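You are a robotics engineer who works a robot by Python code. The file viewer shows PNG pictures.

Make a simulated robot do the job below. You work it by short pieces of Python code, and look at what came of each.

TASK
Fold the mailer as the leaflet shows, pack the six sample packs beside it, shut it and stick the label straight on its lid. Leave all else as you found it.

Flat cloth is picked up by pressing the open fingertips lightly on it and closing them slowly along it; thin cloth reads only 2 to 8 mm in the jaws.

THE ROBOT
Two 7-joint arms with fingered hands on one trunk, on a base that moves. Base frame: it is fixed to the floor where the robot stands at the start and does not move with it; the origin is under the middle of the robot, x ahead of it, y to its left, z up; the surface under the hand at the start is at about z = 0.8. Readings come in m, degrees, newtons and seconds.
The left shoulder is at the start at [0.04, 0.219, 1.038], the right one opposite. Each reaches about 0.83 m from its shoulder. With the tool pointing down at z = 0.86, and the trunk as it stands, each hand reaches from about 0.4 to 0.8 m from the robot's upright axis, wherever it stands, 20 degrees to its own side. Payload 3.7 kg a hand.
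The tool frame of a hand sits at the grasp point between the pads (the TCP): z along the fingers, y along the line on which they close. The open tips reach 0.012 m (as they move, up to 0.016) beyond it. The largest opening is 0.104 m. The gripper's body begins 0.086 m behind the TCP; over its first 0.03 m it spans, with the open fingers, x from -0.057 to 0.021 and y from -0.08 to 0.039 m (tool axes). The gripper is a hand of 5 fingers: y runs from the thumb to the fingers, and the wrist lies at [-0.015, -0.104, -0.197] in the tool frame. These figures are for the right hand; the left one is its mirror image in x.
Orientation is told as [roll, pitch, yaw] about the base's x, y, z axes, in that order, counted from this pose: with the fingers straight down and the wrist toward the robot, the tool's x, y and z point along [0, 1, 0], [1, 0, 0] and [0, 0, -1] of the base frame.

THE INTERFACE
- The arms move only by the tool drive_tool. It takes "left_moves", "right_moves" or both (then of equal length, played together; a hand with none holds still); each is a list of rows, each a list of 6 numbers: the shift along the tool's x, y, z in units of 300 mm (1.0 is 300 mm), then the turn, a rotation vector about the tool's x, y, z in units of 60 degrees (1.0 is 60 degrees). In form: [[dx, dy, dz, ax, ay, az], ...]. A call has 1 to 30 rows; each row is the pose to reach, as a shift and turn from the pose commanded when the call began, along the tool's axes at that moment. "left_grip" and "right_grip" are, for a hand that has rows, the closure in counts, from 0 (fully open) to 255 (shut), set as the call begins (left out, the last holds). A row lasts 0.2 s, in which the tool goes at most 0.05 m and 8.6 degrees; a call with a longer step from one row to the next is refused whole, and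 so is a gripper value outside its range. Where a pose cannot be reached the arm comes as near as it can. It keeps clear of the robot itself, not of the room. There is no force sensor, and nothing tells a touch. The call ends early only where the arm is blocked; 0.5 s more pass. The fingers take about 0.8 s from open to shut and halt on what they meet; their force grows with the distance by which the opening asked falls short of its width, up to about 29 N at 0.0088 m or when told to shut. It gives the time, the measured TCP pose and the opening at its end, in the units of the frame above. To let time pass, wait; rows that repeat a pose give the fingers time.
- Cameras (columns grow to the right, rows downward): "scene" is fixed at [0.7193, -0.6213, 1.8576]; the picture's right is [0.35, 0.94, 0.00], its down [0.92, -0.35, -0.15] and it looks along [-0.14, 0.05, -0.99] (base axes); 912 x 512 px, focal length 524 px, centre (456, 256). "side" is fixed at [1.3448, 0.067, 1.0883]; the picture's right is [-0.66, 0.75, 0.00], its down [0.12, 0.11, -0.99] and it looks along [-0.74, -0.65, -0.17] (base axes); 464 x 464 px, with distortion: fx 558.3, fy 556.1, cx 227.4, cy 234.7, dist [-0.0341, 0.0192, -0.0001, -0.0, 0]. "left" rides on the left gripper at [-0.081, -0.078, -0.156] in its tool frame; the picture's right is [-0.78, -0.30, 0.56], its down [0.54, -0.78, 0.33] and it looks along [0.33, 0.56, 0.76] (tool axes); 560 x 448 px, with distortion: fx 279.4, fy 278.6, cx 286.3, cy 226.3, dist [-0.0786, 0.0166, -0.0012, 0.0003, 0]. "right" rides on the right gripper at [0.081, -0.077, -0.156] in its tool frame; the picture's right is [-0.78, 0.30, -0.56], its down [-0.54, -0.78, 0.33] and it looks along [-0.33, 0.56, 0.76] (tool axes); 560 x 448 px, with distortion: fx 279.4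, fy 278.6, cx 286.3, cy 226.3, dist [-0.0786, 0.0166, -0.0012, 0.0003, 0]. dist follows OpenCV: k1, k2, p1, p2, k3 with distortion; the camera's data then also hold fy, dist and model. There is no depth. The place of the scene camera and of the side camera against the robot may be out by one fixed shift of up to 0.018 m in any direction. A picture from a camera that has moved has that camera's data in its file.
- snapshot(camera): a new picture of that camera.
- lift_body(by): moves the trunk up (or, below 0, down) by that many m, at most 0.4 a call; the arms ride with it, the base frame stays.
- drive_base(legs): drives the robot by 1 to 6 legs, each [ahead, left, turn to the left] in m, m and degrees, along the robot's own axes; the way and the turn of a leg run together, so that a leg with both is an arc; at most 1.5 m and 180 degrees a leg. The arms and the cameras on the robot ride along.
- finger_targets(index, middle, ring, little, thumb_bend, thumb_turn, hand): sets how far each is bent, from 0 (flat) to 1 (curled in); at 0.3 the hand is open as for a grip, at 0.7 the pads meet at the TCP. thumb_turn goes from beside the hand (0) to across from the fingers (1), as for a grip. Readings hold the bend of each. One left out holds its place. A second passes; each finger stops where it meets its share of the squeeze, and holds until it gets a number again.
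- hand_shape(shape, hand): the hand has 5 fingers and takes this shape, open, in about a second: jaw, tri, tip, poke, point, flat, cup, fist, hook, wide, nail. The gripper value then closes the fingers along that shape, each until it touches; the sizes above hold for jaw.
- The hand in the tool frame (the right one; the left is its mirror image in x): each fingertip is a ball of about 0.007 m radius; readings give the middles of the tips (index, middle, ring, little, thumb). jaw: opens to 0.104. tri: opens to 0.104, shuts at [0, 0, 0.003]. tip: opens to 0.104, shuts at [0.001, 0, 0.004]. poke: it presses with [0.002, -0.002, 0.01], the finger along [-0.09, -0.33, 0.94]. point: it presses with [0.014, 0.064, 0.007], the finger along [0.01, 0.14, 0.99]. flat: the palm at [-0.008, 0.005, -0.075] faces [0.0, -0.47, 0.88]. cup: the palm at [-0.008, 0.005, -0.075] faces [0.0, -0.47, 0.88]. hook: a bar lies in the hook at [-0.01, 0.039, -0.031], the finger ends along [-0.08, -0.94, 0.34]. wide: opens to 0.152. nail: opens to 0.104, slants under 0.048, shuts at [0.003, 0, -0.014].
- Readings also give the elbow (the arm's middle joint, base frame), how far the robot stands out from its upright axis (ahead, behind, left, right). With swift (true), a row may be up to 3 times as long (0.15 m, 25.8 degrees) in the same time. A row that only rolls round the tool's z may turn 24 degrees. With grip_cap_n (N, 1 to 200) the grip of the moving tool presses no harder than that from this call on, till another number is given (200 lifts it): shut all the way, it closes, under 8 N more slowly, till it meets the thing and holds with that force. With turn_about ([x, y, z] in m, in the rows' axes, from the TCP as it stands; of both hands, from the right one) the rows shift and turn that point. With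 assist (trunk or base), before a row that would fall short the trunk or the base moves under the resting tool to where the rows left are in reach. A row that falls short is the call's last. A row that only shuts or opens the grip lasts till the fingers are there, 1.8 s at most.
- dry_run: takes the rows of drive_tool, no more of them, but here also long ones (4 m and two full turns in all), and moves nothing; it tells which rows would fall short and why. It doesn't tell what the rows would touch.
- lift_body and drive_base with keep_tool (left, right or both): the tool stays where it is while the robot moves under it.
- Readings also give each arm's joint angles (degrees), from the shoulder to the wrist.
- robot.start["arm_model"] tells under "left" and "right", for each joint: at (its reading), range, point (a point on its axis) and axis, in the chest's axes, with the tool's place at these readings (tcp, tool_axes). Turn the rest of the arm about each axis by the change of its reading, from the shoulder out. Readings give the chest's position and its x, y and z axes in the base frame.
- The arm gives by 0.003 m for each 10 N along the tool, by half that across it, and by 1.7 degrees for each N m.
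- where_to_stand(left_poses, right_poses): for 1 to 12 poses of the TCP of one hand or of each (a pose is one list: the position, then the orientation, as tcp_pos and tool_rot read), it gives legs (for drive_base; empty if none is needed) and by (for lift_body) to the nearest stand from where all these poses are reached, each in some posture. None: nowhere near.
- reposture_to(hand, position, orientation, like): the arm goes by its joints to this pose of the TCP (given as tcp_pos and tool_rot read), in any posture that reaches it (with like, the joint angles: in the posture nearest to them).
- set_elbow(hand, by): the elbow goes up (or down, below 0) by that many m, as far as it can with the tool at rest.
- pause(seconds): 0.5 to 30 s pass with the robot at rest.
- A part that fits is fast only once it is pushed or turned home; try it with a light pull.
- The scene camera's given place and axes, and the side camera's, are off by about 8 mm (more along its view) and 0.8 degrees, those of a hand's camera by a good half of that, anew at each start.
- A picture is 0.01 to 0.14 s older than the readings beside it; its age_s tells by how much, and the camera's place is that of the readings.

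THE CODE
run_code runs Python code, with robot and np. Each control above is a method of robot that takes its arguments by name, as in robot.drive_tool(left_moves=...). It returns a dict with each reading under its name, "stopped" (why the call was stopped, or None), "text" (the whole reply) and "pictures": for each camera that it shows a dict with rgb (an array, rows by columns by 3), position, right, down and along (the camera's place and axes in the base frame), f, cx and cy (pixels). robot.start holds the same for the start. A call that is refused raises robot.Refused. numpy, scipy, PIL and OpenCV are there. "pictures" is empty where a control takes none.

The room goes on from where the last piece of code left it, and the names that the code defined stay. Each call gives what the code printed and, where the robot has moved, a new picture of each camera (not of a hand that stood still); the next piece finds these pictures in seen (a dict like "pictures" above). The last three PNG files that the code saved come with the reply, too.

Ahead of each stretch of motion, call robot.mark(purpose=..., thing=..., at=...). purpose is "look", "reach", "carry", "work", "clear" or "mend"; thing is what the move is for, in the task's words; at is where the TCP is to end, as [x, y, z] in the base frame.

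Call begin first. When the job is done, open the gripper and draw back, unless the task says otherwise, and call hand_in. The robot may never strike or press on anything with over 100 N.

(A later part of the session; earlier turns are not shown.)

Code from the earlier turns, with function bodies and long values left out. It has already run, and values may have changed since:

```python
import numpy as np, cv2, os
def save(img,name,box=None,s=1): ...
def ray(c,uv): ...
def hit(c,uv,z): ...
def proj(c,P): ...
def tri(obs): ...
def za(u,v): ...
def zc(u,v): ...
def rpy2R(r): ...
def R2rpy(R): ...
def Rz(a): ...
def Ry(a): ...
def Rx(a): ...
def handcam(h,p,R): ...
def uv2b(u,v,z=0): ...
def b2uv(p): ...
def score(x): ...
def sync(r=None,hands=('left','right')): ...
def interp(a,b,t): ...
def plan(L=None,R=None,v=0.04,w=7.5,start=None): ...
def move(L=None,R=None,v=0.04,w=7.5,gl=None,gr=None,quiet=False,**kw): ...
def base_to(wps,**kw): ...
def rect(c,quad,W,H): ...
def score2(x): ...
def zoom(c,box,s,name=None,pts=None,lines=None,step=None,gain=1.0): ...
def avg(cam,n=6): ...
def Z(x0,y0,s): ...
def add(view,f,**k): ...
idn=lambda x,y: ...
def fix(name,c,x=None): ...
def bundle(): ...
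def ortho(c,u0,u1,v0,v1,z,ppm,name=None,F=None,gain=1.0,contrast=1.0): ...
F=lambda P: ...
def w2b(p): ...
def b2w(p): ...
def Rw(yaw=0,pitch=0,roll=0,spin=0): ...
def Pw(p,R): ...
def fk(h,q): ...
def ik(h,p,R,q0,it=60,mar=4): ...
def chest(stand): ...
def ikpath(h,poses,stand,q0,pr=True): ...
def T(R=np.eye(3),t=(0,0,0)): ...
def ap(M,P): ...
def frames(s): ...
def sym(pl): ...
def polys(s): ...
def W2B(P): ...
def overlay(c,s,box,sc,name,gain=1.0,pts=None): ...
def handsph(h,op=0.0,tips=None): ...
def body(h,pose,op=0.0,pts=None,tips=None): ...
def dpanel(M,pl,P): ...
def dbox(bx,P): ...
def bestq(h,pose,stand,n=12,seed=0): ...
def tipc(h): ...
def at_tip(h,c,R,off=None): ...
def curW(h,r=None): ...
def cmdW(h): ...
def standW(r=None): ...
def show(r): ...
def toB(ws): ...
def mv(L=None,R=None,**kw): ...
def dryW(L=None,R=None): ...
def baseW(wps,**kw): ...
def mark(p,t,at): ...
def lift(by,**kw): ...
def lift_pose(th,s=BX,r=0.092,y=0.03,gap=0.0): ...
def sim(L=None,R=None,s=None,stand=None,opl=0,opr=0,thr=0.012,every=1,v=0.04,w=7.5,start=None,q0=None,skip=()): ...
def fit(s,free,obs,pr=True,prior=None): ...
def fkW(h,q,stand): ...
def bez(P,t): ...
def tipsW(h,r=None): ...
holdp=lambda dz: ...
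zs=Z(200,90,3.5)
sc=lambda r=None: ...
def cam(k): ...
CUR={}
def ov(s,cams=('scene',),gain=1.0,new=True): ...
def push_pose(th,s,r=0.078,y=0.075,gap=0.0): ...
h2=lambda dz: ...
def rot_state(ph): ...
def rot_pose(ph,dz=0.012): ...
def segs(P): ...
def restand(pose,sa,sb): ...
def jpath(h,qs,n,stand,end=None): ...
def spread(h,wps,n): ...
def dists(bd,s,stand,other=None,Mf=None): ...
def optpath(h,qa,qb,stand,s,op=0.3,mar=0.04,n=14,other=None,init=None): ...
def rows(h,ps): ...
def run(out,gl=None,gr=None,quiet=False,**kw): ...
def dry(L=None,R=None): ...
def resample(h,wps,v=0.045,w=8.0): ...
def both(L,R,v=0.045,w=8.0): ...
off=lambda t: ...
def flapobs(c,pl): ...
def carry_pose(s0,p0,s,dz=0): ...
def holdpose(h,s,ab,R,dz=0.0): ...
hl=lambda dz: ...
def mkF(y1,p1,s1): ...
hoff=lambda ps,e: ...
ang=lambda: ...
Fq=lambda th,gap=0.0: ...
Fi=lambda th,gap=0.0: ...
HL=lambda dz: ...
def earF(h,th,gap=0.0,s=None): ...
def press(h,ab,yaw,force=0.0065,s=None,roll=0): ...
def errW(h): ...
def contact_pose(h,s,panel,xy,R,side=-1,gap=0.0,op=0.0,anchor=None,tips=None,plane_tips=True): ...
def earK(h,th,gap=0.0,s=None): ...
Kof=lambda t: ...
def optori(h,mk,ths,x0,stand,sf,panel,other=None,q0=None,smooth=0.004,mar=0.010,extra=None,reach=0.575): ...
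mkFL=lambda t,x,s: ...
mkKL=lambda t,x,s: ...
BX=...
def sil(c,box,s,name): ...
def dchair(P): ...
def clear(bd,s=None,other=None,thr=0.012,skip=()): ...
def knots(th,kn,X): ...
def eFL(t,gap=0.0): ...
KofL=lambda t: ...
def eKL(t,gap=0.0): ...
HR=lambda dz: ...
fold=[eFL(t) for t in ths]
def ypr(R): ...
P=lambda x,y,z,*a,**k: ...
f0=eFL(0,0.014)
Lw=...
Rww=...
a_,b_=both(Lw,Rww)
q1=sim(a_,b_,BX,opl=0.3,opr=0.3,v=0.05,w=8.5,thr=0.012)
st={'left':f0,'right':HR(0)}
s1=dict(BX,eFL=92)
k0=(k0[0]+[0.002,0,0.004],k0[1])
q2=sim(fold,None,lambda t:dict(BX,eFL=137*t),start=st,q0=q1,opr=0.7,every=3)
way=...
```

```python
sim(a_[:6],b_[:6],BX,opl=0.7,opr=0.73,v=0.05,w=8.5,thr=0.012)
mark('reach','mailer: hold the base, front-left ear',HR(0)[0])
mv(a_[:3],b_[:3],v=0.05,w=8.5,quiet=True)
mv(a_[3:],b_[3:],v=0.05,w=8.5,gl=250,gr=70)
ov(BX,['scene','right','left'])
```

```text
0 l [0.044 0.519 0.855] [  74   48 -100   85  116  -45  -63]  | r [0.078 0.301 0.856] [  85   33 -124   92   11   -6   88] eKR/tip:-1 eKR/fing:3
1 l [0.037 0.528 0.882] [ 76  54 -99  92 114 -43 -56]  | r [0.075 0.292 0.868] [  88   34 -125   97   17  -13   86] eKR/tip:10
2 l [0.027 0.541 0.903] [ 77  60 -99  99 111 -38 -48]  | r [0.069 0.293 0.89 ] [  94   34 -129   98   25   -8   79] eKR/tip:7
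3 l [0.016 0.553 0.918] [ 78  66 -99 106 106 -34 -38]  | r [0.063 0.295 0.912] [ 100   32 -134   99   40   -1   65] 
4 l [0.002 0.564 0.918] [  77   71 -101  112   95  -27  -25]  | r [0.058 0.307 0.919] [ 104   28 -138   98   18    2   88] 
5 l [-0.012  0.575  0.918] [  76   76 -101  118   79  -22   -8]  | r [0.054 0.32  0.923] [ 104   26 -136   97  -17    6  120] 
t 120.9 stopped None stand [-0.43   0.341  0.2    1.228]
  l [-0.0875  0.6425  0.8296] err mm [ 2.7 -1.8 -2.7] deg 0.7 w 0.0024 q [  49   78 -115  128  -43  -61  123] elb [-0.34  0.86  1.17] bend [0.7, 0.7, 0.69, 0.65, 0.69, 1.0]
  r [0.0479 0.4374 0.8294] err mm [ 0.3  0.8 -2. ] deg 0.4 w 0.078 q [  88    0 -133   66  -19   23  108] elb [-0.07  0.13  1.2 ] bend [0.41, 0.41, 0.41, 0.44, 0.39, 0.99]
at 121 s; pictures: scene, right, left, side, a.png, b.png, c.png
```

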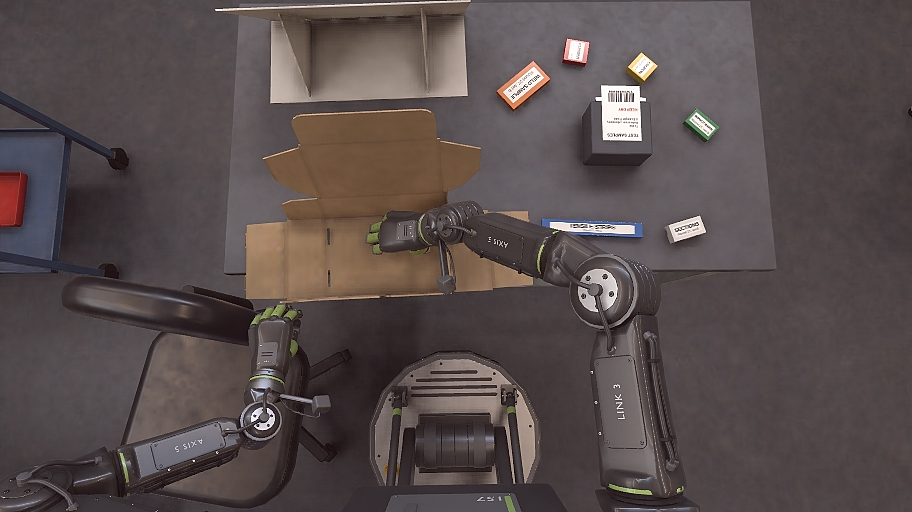

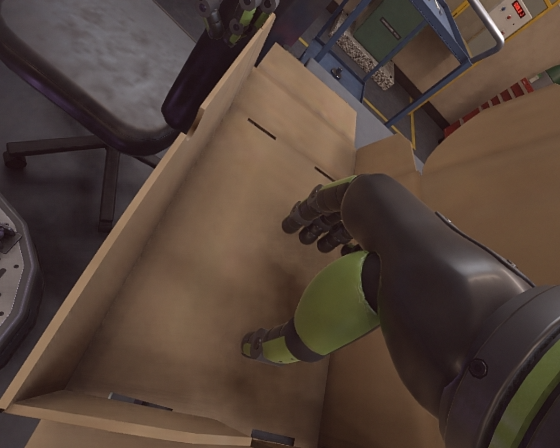

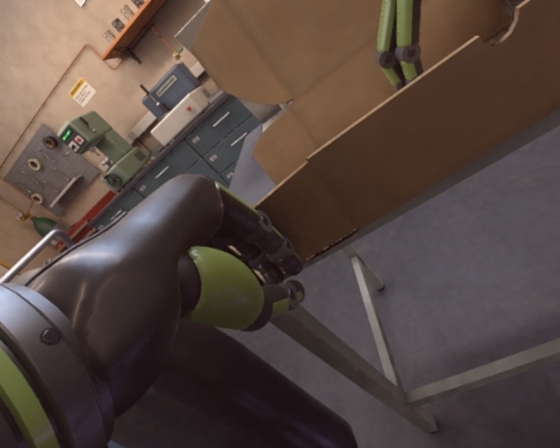

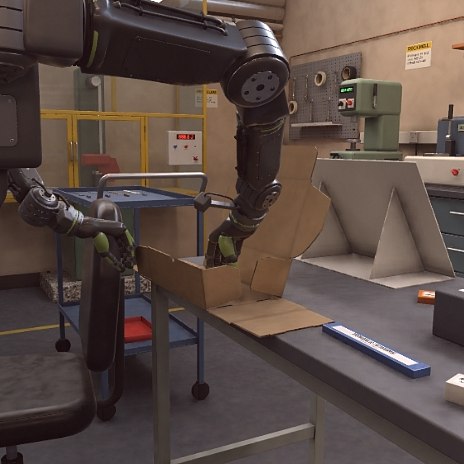

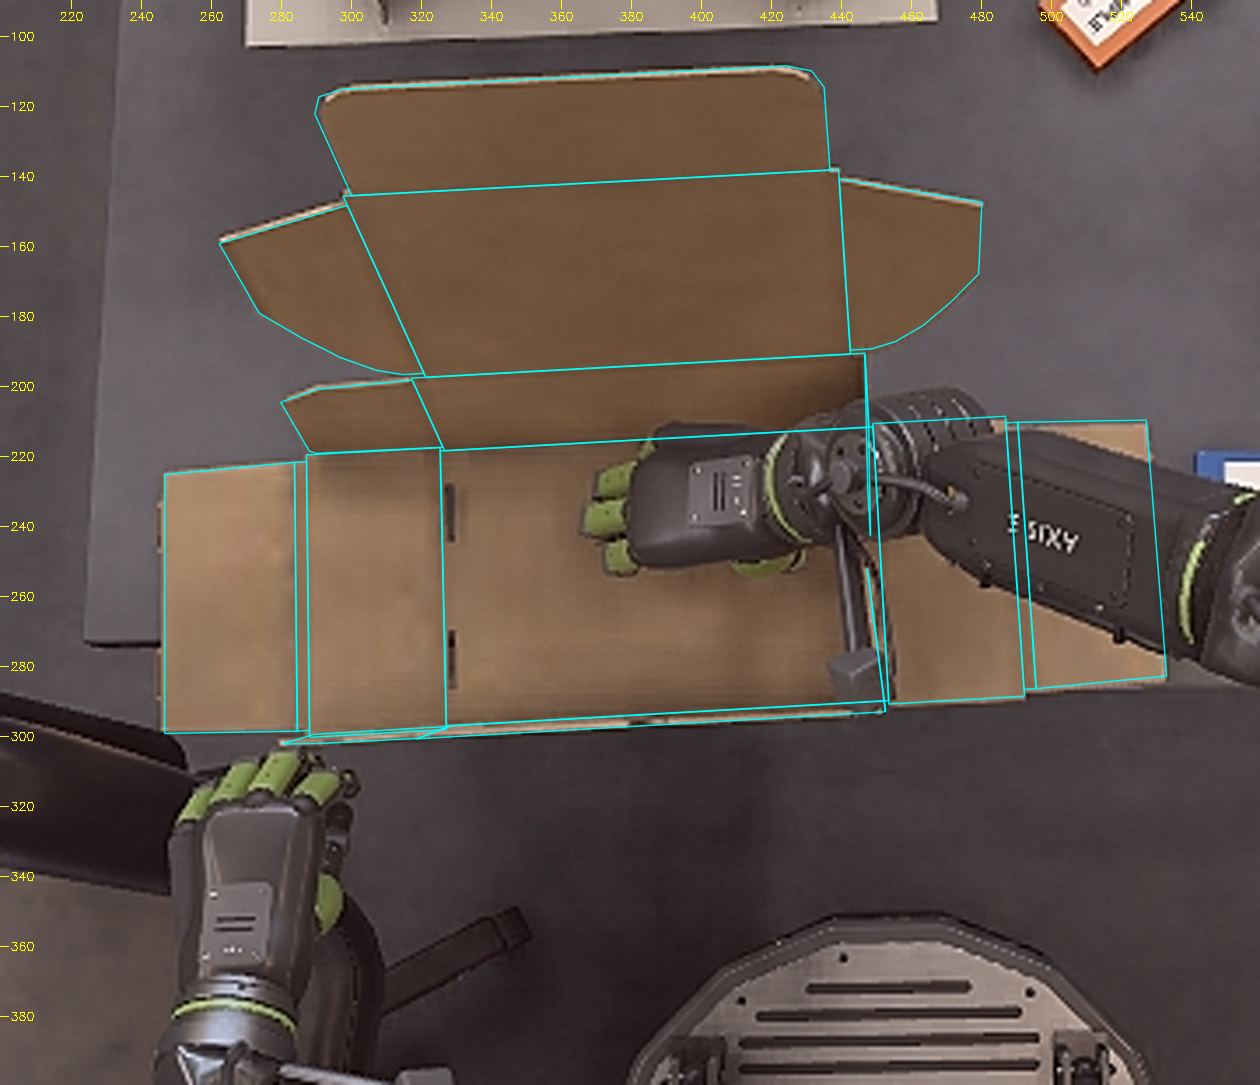

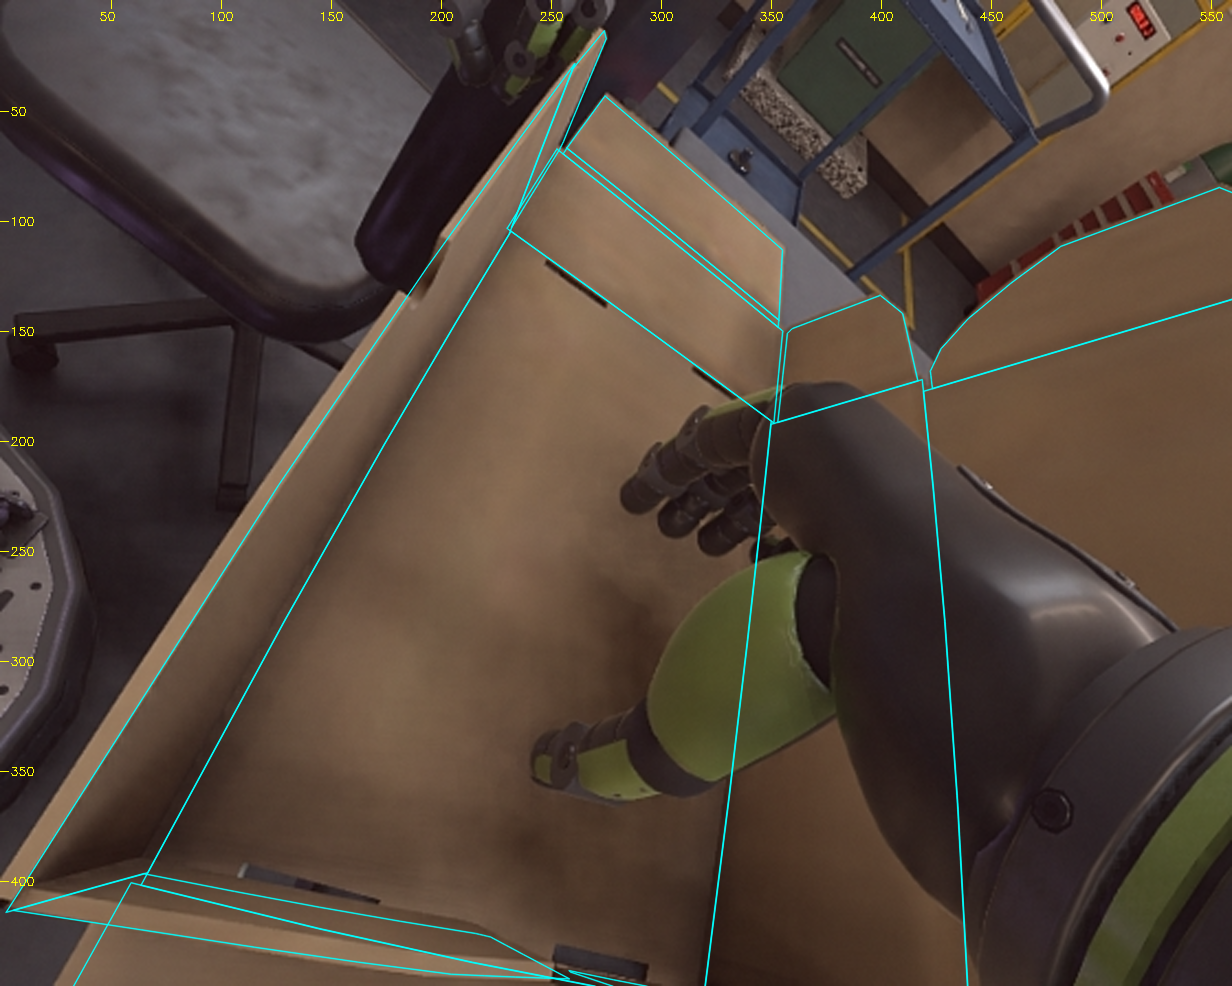

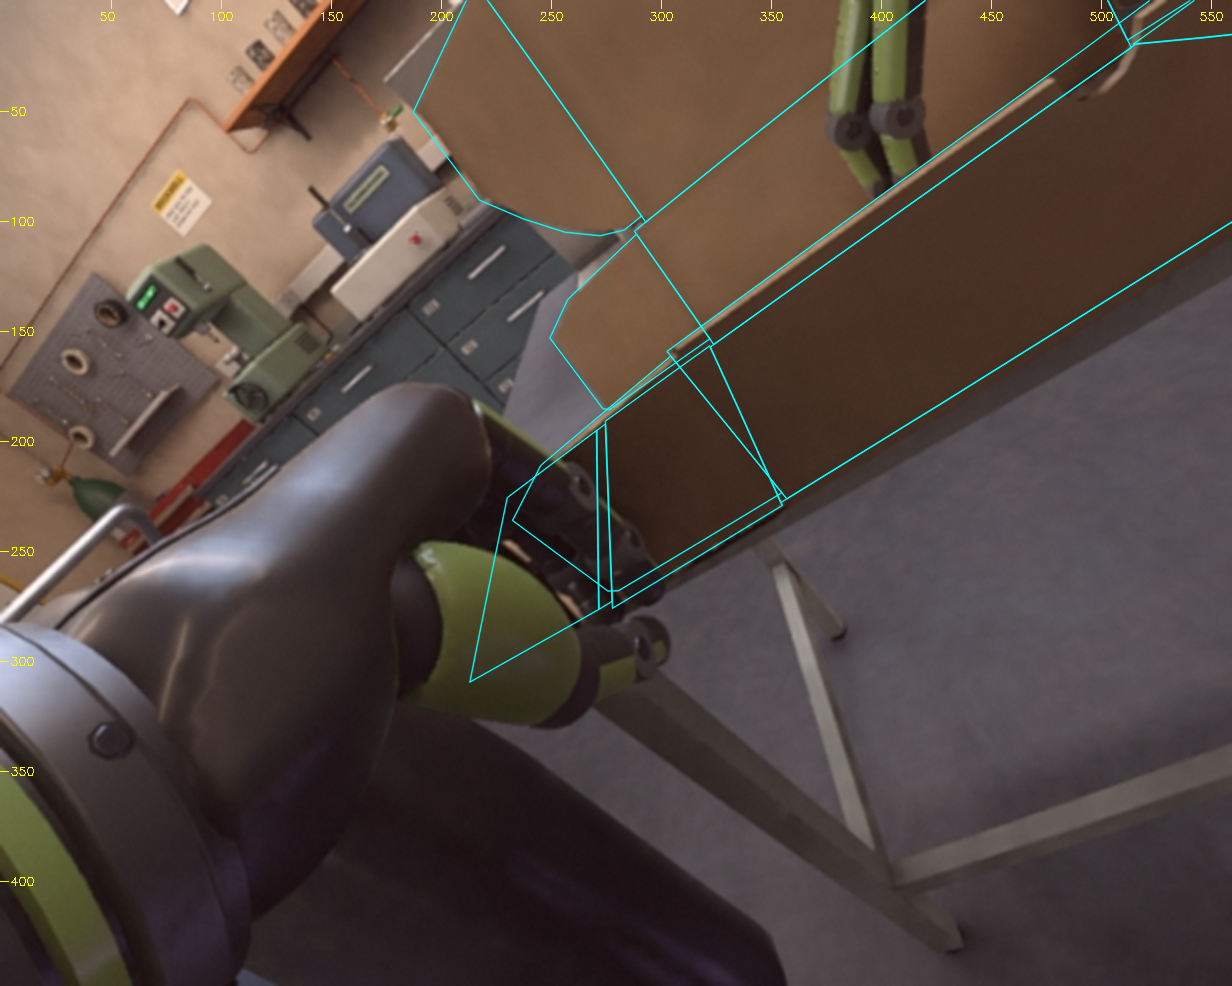

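```python
eL=errW('left');eR=errW('right')
hp=hoff(press('right',(0.004,-0.030),ang()+85),eR);print(hp[0])
mark('reach','mailer base (hold it)',hp[0])
mv(None,[hp],v=0.02,quiet=True)
mark('work','mailer: front-left ear',fold[-1][0])
fo=[hoff(p,eL) for p in fold]
mv(fo,None,v=0.02,w=7)
ov(dict(BX,eFL=137),['scene','right'])
way=[eFL(115,0.002),eFL(95,0.004),P(0.012,0.620,0.845,-28,11,-15),P(0.045,0.650,0.850,-25,7,-14),P(0.095,0.692,0.848,-22,6,-16),P(0.145,0.706,0.840,-21,8,-23),P(0.163,0.690,0.832,-22,8,-28),k0]
q3=sim(way,None,s1,opr=0.7)
```

```text
[0.0473 0.436  0.8122]
t 124.5 stopped None stand [-0.429  0.342  0.2    1.228]
  l [-0.008   0.5692  0.8444] err mm [ 2.1  0.3 -2.7] deg 0.2 w 0.0015 q [ 57  68 -90  97 -53  26 131] elb [-0.28  0.84  1.15] bend [0.68, 0.69, 0.69, 0.69, 0.7, 1.0]
  r [0.0494 0.4368 0.8145] err mm [2.  0.9 2.3] deg 0.6 w 0.0757 q [  86   -2 -134   63  -22   23  110] elb [-0.08  0.14  1.19] bend [0.41, 0.41, 0.41, 0.44, 0.41, 0.99]
0 l [-0.004  0.578  0.845] [ 57  69 -91  99 -52  21 132] eFL/tip:-7 eFL/fing:-4 CHAIR/wrist:41
1 l [0.003 0.587 0.842] [ 56  70 -92  99 -50  16 131] eFL/tip:-7 eFL/fing:-7 CHAIR/wrist:33
2 l [0.004 0.597 0.841] [ 55  72 -93 101 -49  10 131] eFL/tip:-8 eFL/fing:-9 CHAIR/wrist:28
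3 l [0.004 0.607 0.839] [ 55  73 -94 103 -47   5 130] eFL/tip:1 eFL/fing:1 CHAIR/wrist:26
4 l [0.012 0.62  0.845] [  74   72 -114  100  -40    8  130]  CHAIR/wrist:31
5 l [0.028 0.635 0.847] [  80   70 -119   97  -42    9  134]  CHAIR/wrist:34
6 l [0.045 0.65  0.85 ] [  84   68 -122   93  -44   12  140]  CHAIR/wrist:40
7 l [0.07  0.671 0.849] [  79   66 -115   85  -39   18  135]  CHAIR/wrist:40
8 l [0.095 0.692 0.848] [  76   63 -110   75  -34   24  131]  CHAIR/wrist:46
9 l [0.12  0.699 0.844] [  70   58 -103   63  -27   32  124] eKL/tip:10 eKL/fing:10 CHAIR/fore:49
10 l [0.145 0.706 0.84 ] [ 67  51 -98  48 -21  41 120]  CHAIR/fore:51
11 l [0.163 0.69  0.832] [ 64  41 -96  29 -18  54 117] table/tip:10 CHAIR/fore:49
12 l [0.158 0.666 0.828] [ 64  44 -96  40 -19  46 120] table/tip:6 eKL/thumb:8 CHAIR/fore:47
at 124 s; pictures: scene, right, left, side, a.png, b.png
```

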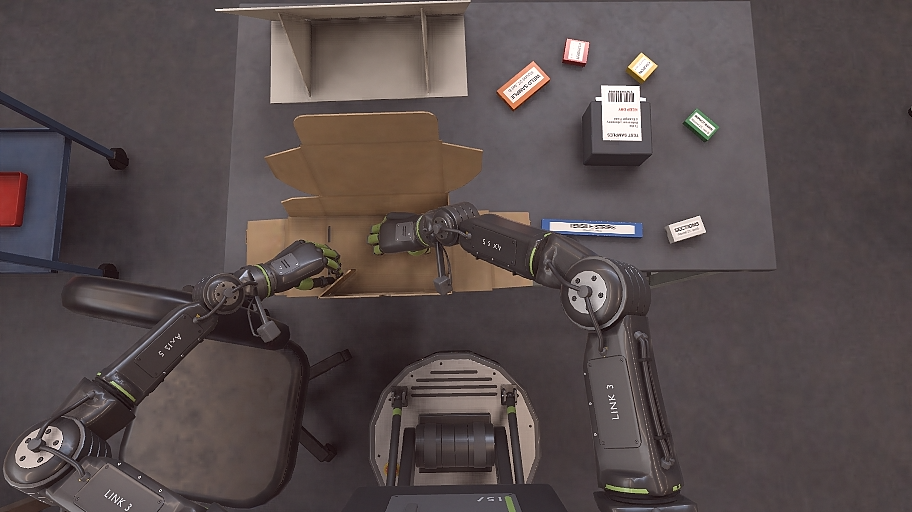

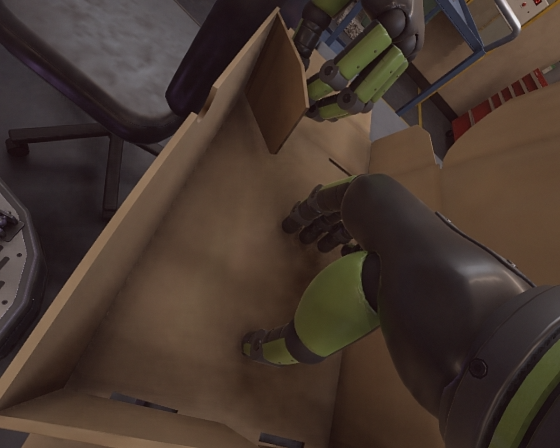

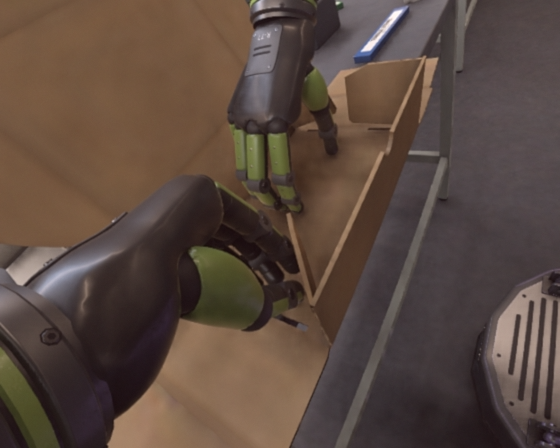

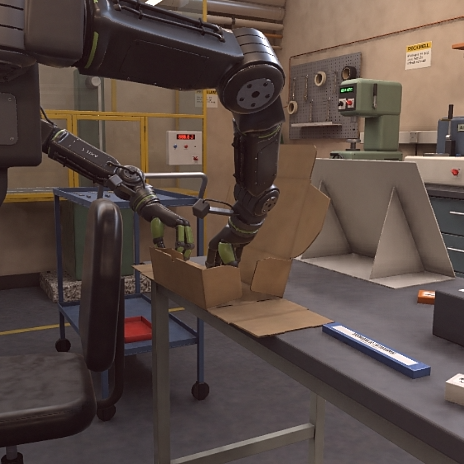

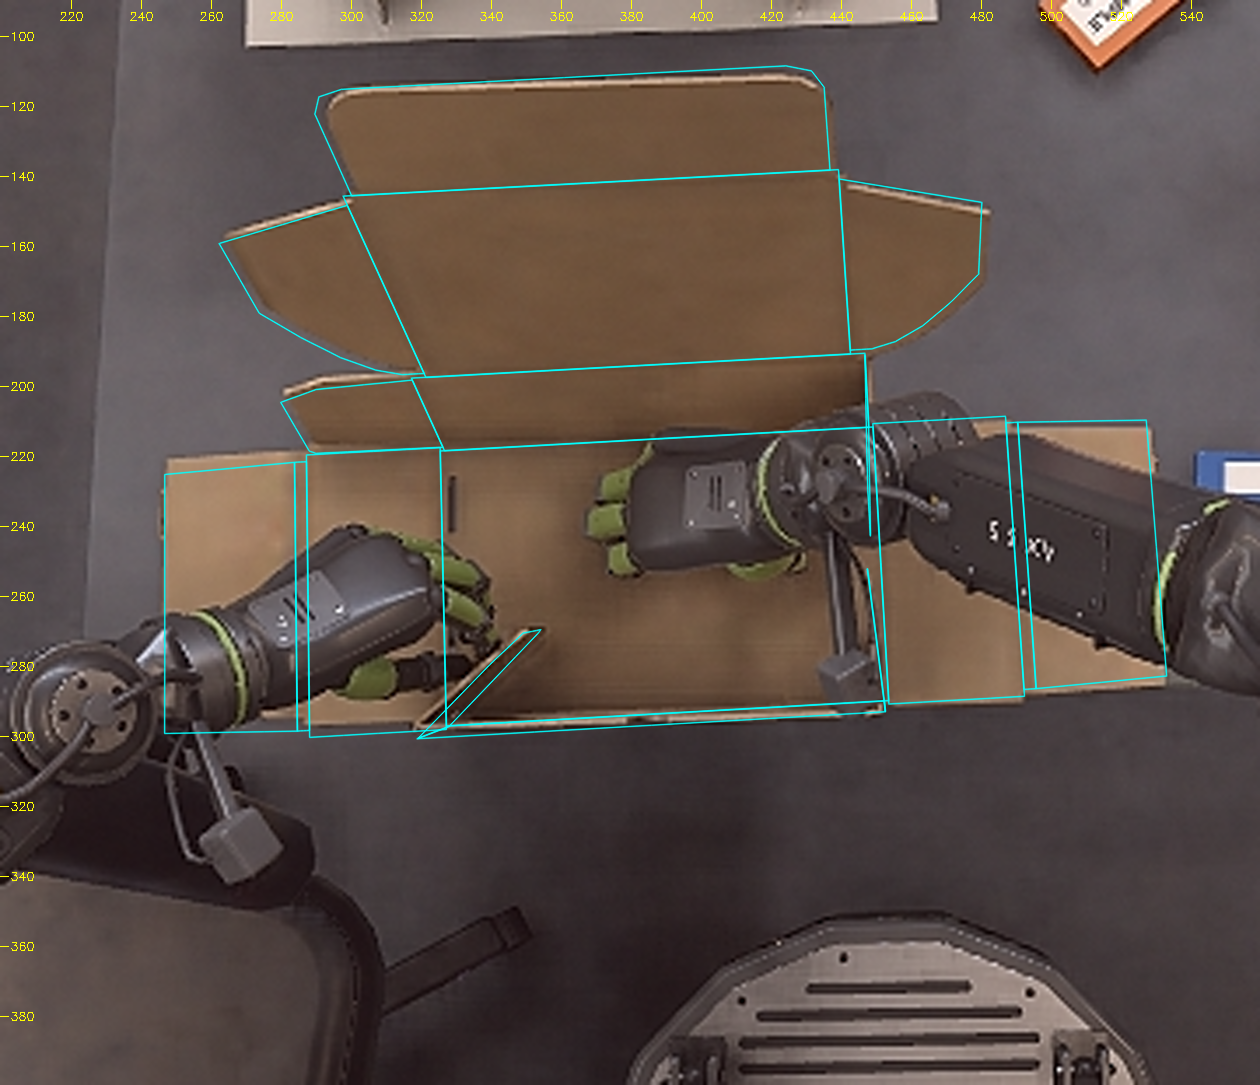

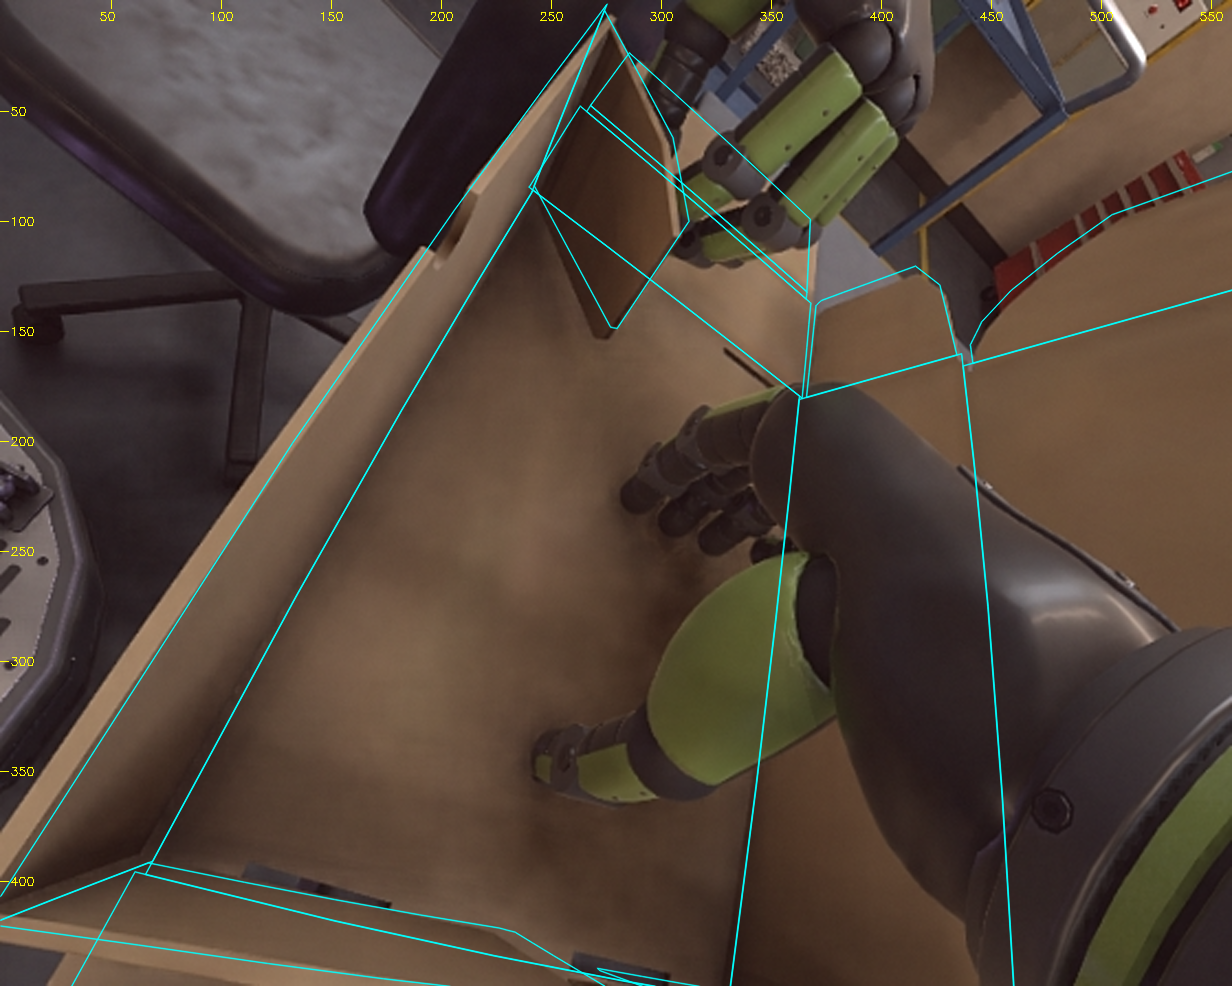

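```python
c=CUR['scene']
obs=[(c,'iL',(0.076,-0.076),zs(168,460)),(c,'iR',(0.076,0.076),zs(1150,427)),(c,'iR',(0.076,-0.076),zs(1166,682)),(c,'sR',(0.0785,-0.083),zs(1023,699)),(c,'dL',(0.069,-0.129),zs(225,236)),(c,'dR',(0.069,0.129),zs(989,211))]
M=frames(BX)
for o in obs: print(o[1],proj(c,W2B(ap(M[o[1]],[*o[2],0])))[0].round(1),np.round(o[3],1))
t=fit(BX,['X','Y','yaw','K'],obs)
```

```text
iL [246.6 225.1] [247.6 221.1]
iR [527.  209.5] [528.2 211.6]
iR [532.8 282.6] [532.8 284.5]
sR [492.2 288.4] [491.9 289.4]
dL [262.1 159.1] [263.9 157.1]
dR [480.1 147.3] [482.2 149.9]
{'X': 0.0445, 'Y': 0.4661, 'yaw': 361.2, 'K': 72.7} res [0.1 0.3 0.3 0.2 0.2 0.2]
at 124 s; pictures: none, as the robot has not moved
```

```python
BX.update(t);BX['eFL']=92
k0=eKL(0,0.009);k0=(k0[0]+[0.002,0,0.004],k0[1])
way=[eFL(115,0.002),eFL(95,0.004),P(0.016,0.620,0.846,-28,11,-15),P(0.047,0.650,0.851,-25,7,-14),P(0.095,0.697,0.849,-22,6,-16),P(0.146,0.711,0.842,-21,8,-23),P(0.166,0.690,0.834,-22,8,-28),k0]
foldK=[eKL(t_) for t_ in np.linspace(0,138,12)]
foldK[0]=(foldK[0][0]+[0,0,0.003],foldK[0][1])
print([round(KofL(t_)) for t_ in np.linspace(0,138,12)])
q3=sim(way,None,BX,opr=0.7,every=2)
q4=sim(foldK,None,lambda u:dict(BX,eKL=138*u,K=KofL(138*u)),start={'left':k0,'right':cmdW('right')},q0=q3,opr=0.7,v=0.02,every=2)
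mark('reach','mailer: back-left ear',k0[0])
mv([hoff(p,eL) for p in way],None,v=0.035,w=7)
ov(BX,['scene','right','left'])
```

```text
[72, 79, 85, 88, 87, 87, 87, 86, 86, 82, 77, 73]
0 l [-0.001  0.578  0.845] [ 56  68 -90  98 -52  22 131] eFL/tip:-7 eFL/fing:-5 CHAIR/wrist:41
2 l [0.009 0.597 0.841] [ 54  71 -91 100 -48  13 129] eFL/tip:-8 eFL/fing:-9 CHAIR/wrist:27
4 l [0.016 0.62  0.846] [  74   71 -114  100  -41    8  130]  CHAIR/wrist:32
6 l [0.047 0.65  0.851] [  84   68 -122   93  -44   12  140]  CHAIR/wrist:41
8 l [0.095 0.697 0.849] [  75   63 -110   75  -34   25  131]  CHAIR/wrist:46
10 l [0.146 0.711 0.842] [ 67  51 -98  47 -21  42 119]  CHAIR/fore:52
12 l [0.166 0.663 0.827] [ 64  40 -96  34 -19  49 118] table/tip:5 eKL/thumb:10 CHAIR/fore:52
0 l [0.15  0.663 0.831] [ 65  46 -96  44 -20  45 120] table/tip:9 eKL/tip:-1 eKL/thumb:1 CHAIR/fore:47
2 l [0.13  0.664 0.835] [ 65  51 -97  53 -22  42 120]  CHAIR/fore:46
4 l [0.108 0.66  0.838] [ 66  55 -98  61 -24  39 120]  CHAIR/fore:40
6 l [0.084 0.643 0.839] [  67   59 -100   72  -29   32  122]  CHAIR/fore:40
8 l [0.072 0.623 0.841] [  70   61 -104   80  -35   26  126] eKL/tip:9 eKL/fing:9 CHAIR/wrist:48
10 l [0.068 0.603 0.842] [  74   61 -110   86  -39   18  133] eKL/tip:7 eKL/fing:5 CHAIR/wrist:57
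12 l [0.077 0.579 0.849] [  86   56 -126   91  -30    6  133] eKL/tip:4 eKL/fing:2
13 l [0.087 0.568 0.85 ] [  89   53 -131   91  -14    1  122] dL/fing:11 eKL/tip:1 eKL/fing:0
t 128.2 stopped None stand [-0.429  0.341  0.2    1.228]
  l [0.1651 0.6643 0.8278] err mm [ 1.6 -0.6 -2.3] deg 0.3 w 0.0015 q [ 60  40 -81  32 -32  53 122] elb [-0.17  0.75  1.11] bend [0.69, 0.69, 0.69, 0.69, 0.7, 1.0]
  r [0.0489 0.4366 0.8146] err mm [1.6 0.6 2.4] deg 0.7 w 0.0765 q [  86   -2 -134   63  -22   23  111] elb [-0.08  0.14  1.19] bend [0.41, 0.41, 0.41, 0.43, 0.4, 0.99]
at 128 s; pictures: scene, left, side, a.png, b.png, c.png
```

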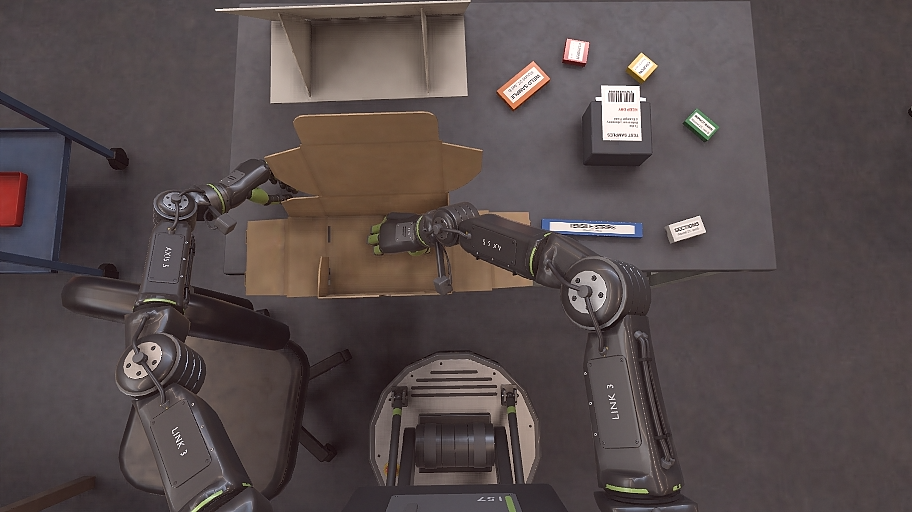

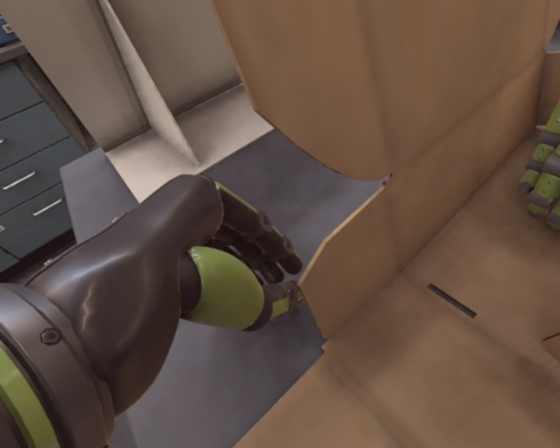

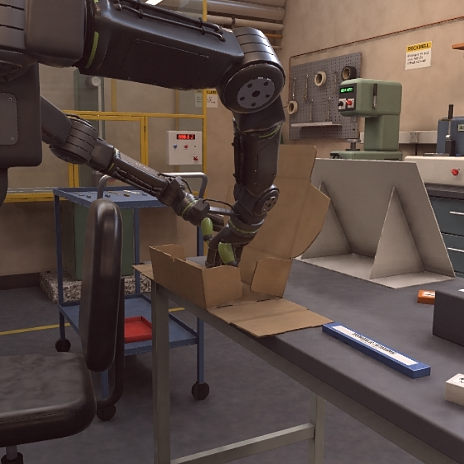

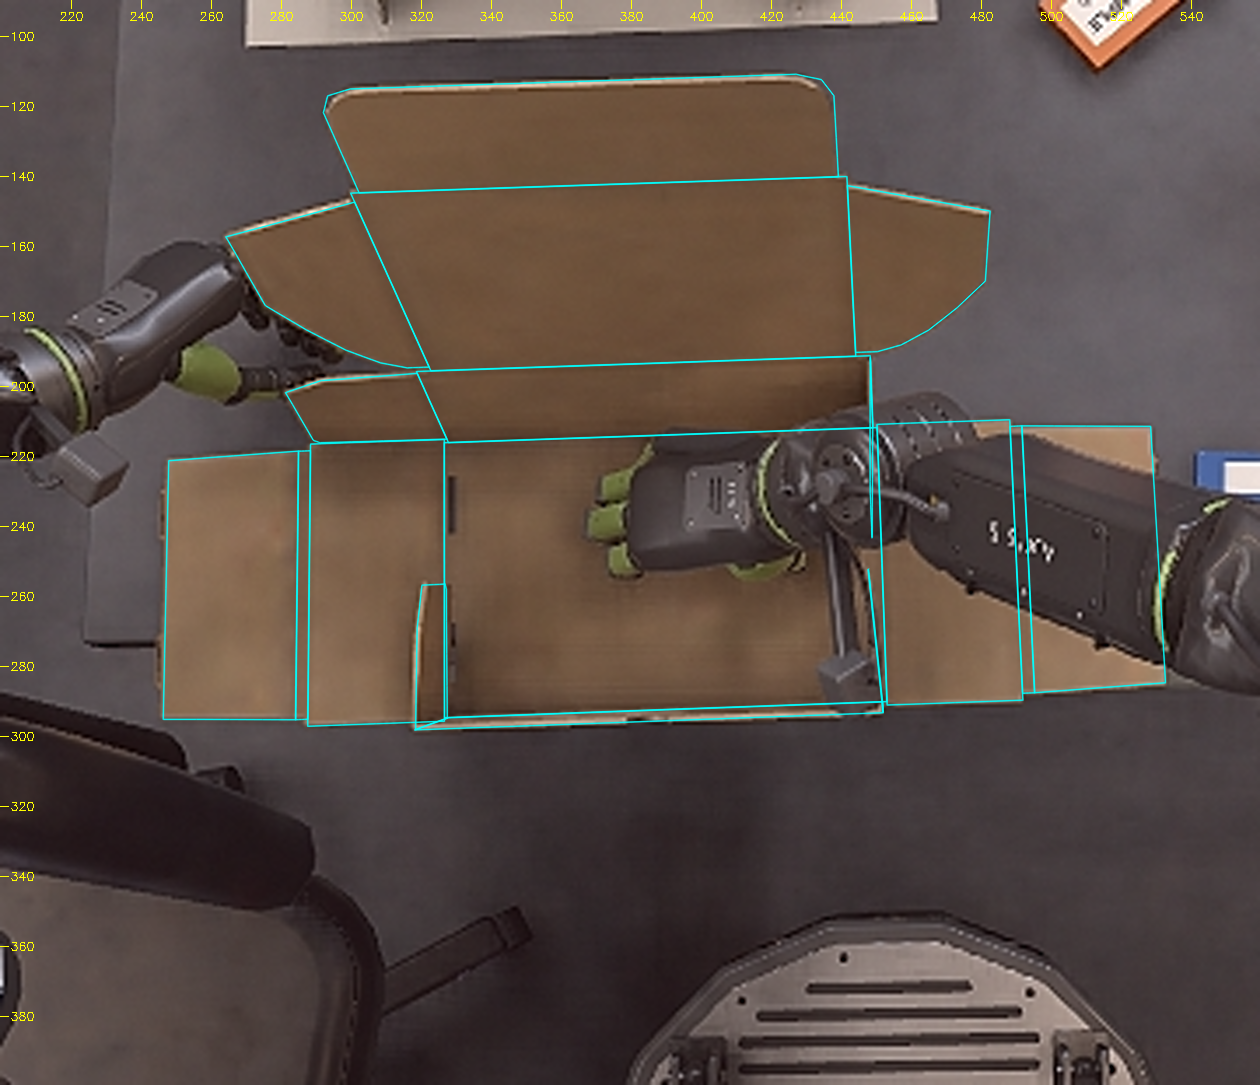

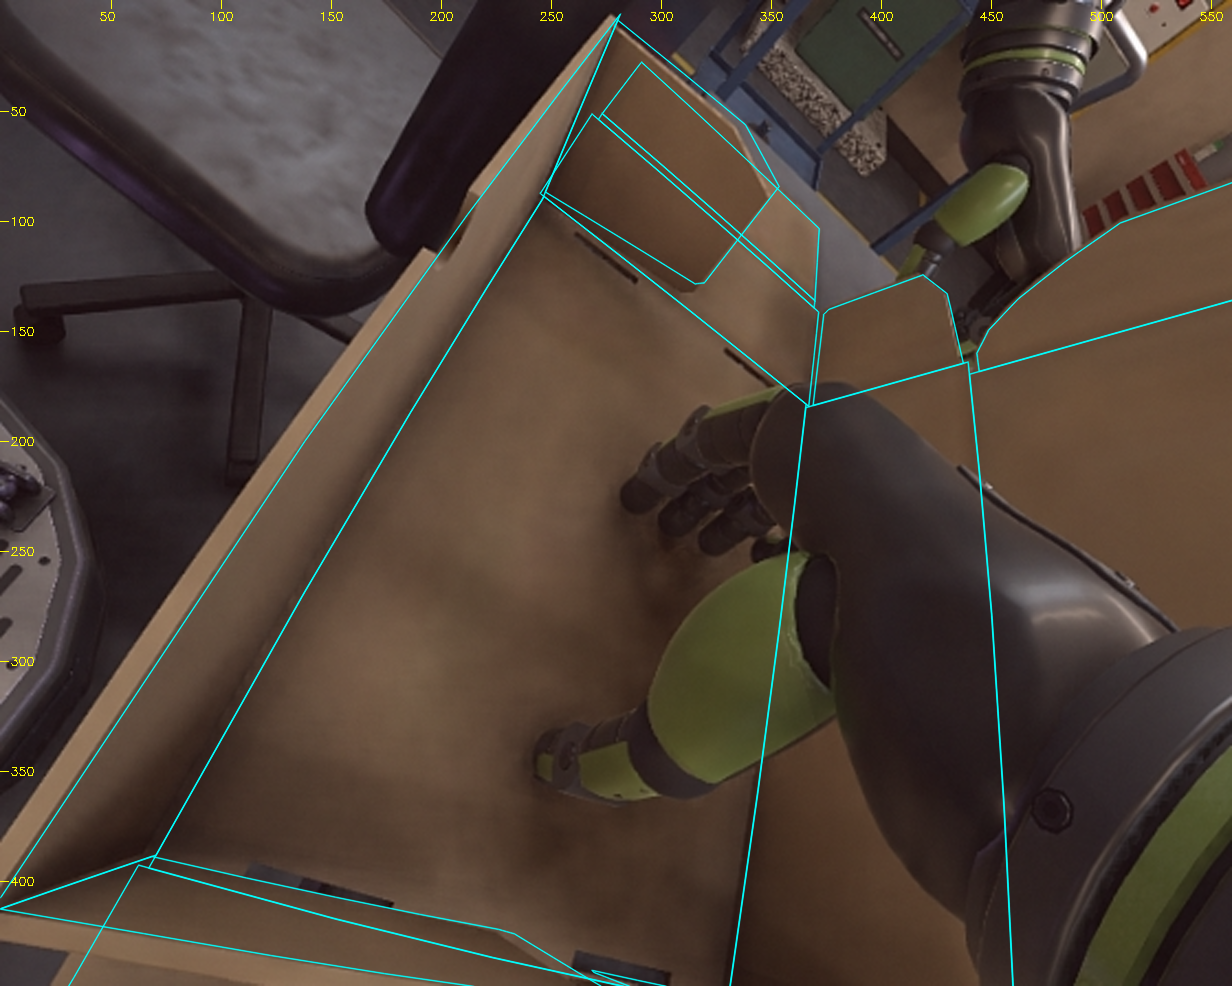

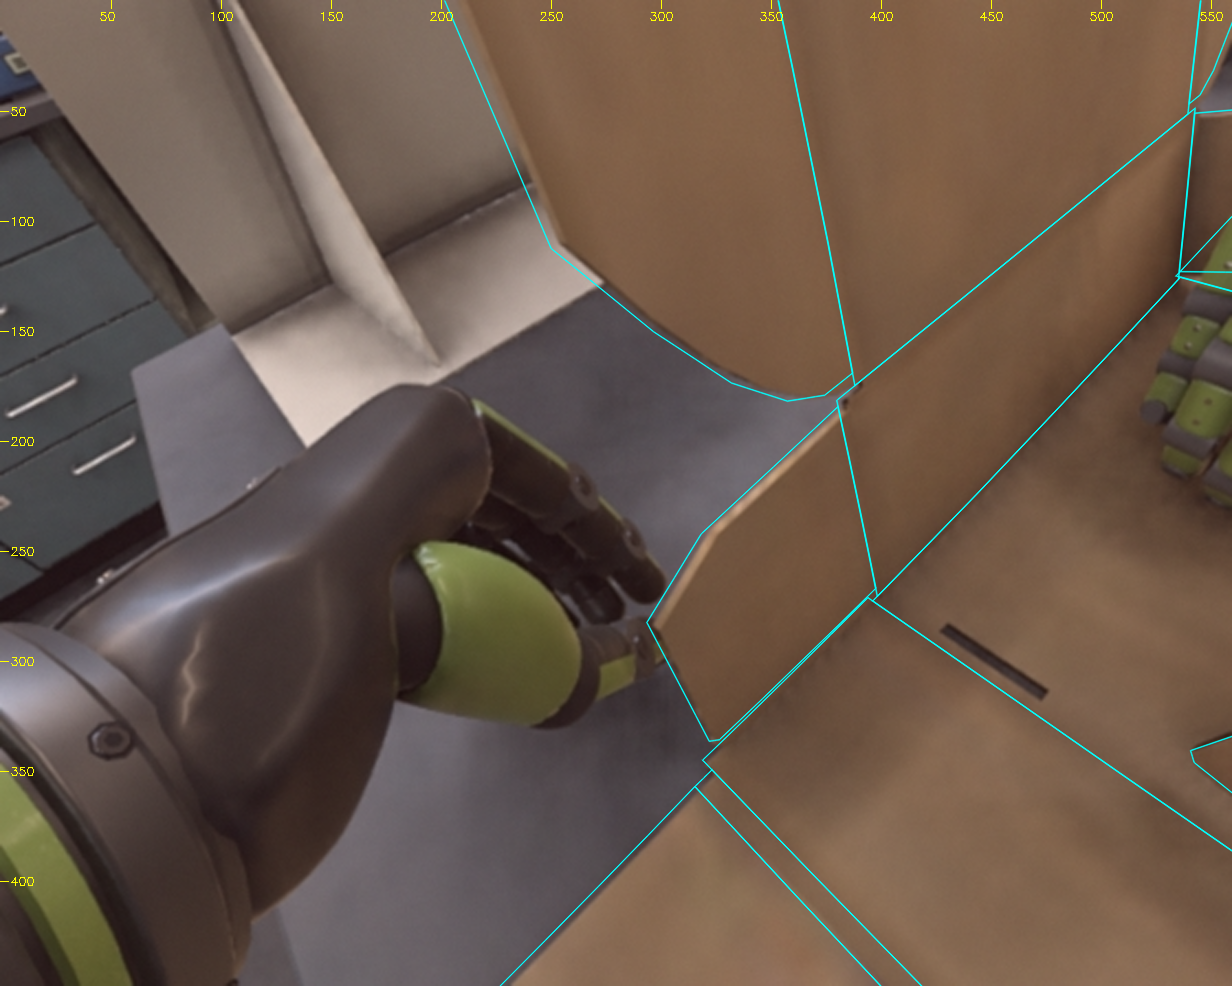

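```python
eL=errW('left')
mark('work','mailer: back-left ear',foldK[-1][0])
mv([hoff(p,eL) for p in foldK],None,v=0.02,w=7)
ov(dict(BX,eKL=138,K=73),['scene','right','left'])
```

```text
t 131.6 stopped None stand [-0.43   0.341  0.2    1.228]
  l [0.0866 0.568  0.8499] err mm [ 0.9 -0.6 -1.9] deg 0.3 w 0.0025 q [  87   55 -126   92  -62    3  167] elb [-0.2   0.81  1.2 ] bend [0.69, 0.7, 0.69, 0.69, 0.69, 1.0]
  r [0.0497 0.4368 0.8145] err mm [2.4 0.9 2.3] deg 0.7 w 0.0762 q [  87   -2 -134   63  -22   23  110] elb [-0.08  0.14  1.19] bend [0.41, 0.41, 0.41, 0.43, 0.41, 0.99]
at 132 s; pictures: scene, left, side, a.png, b.png, c.png
```

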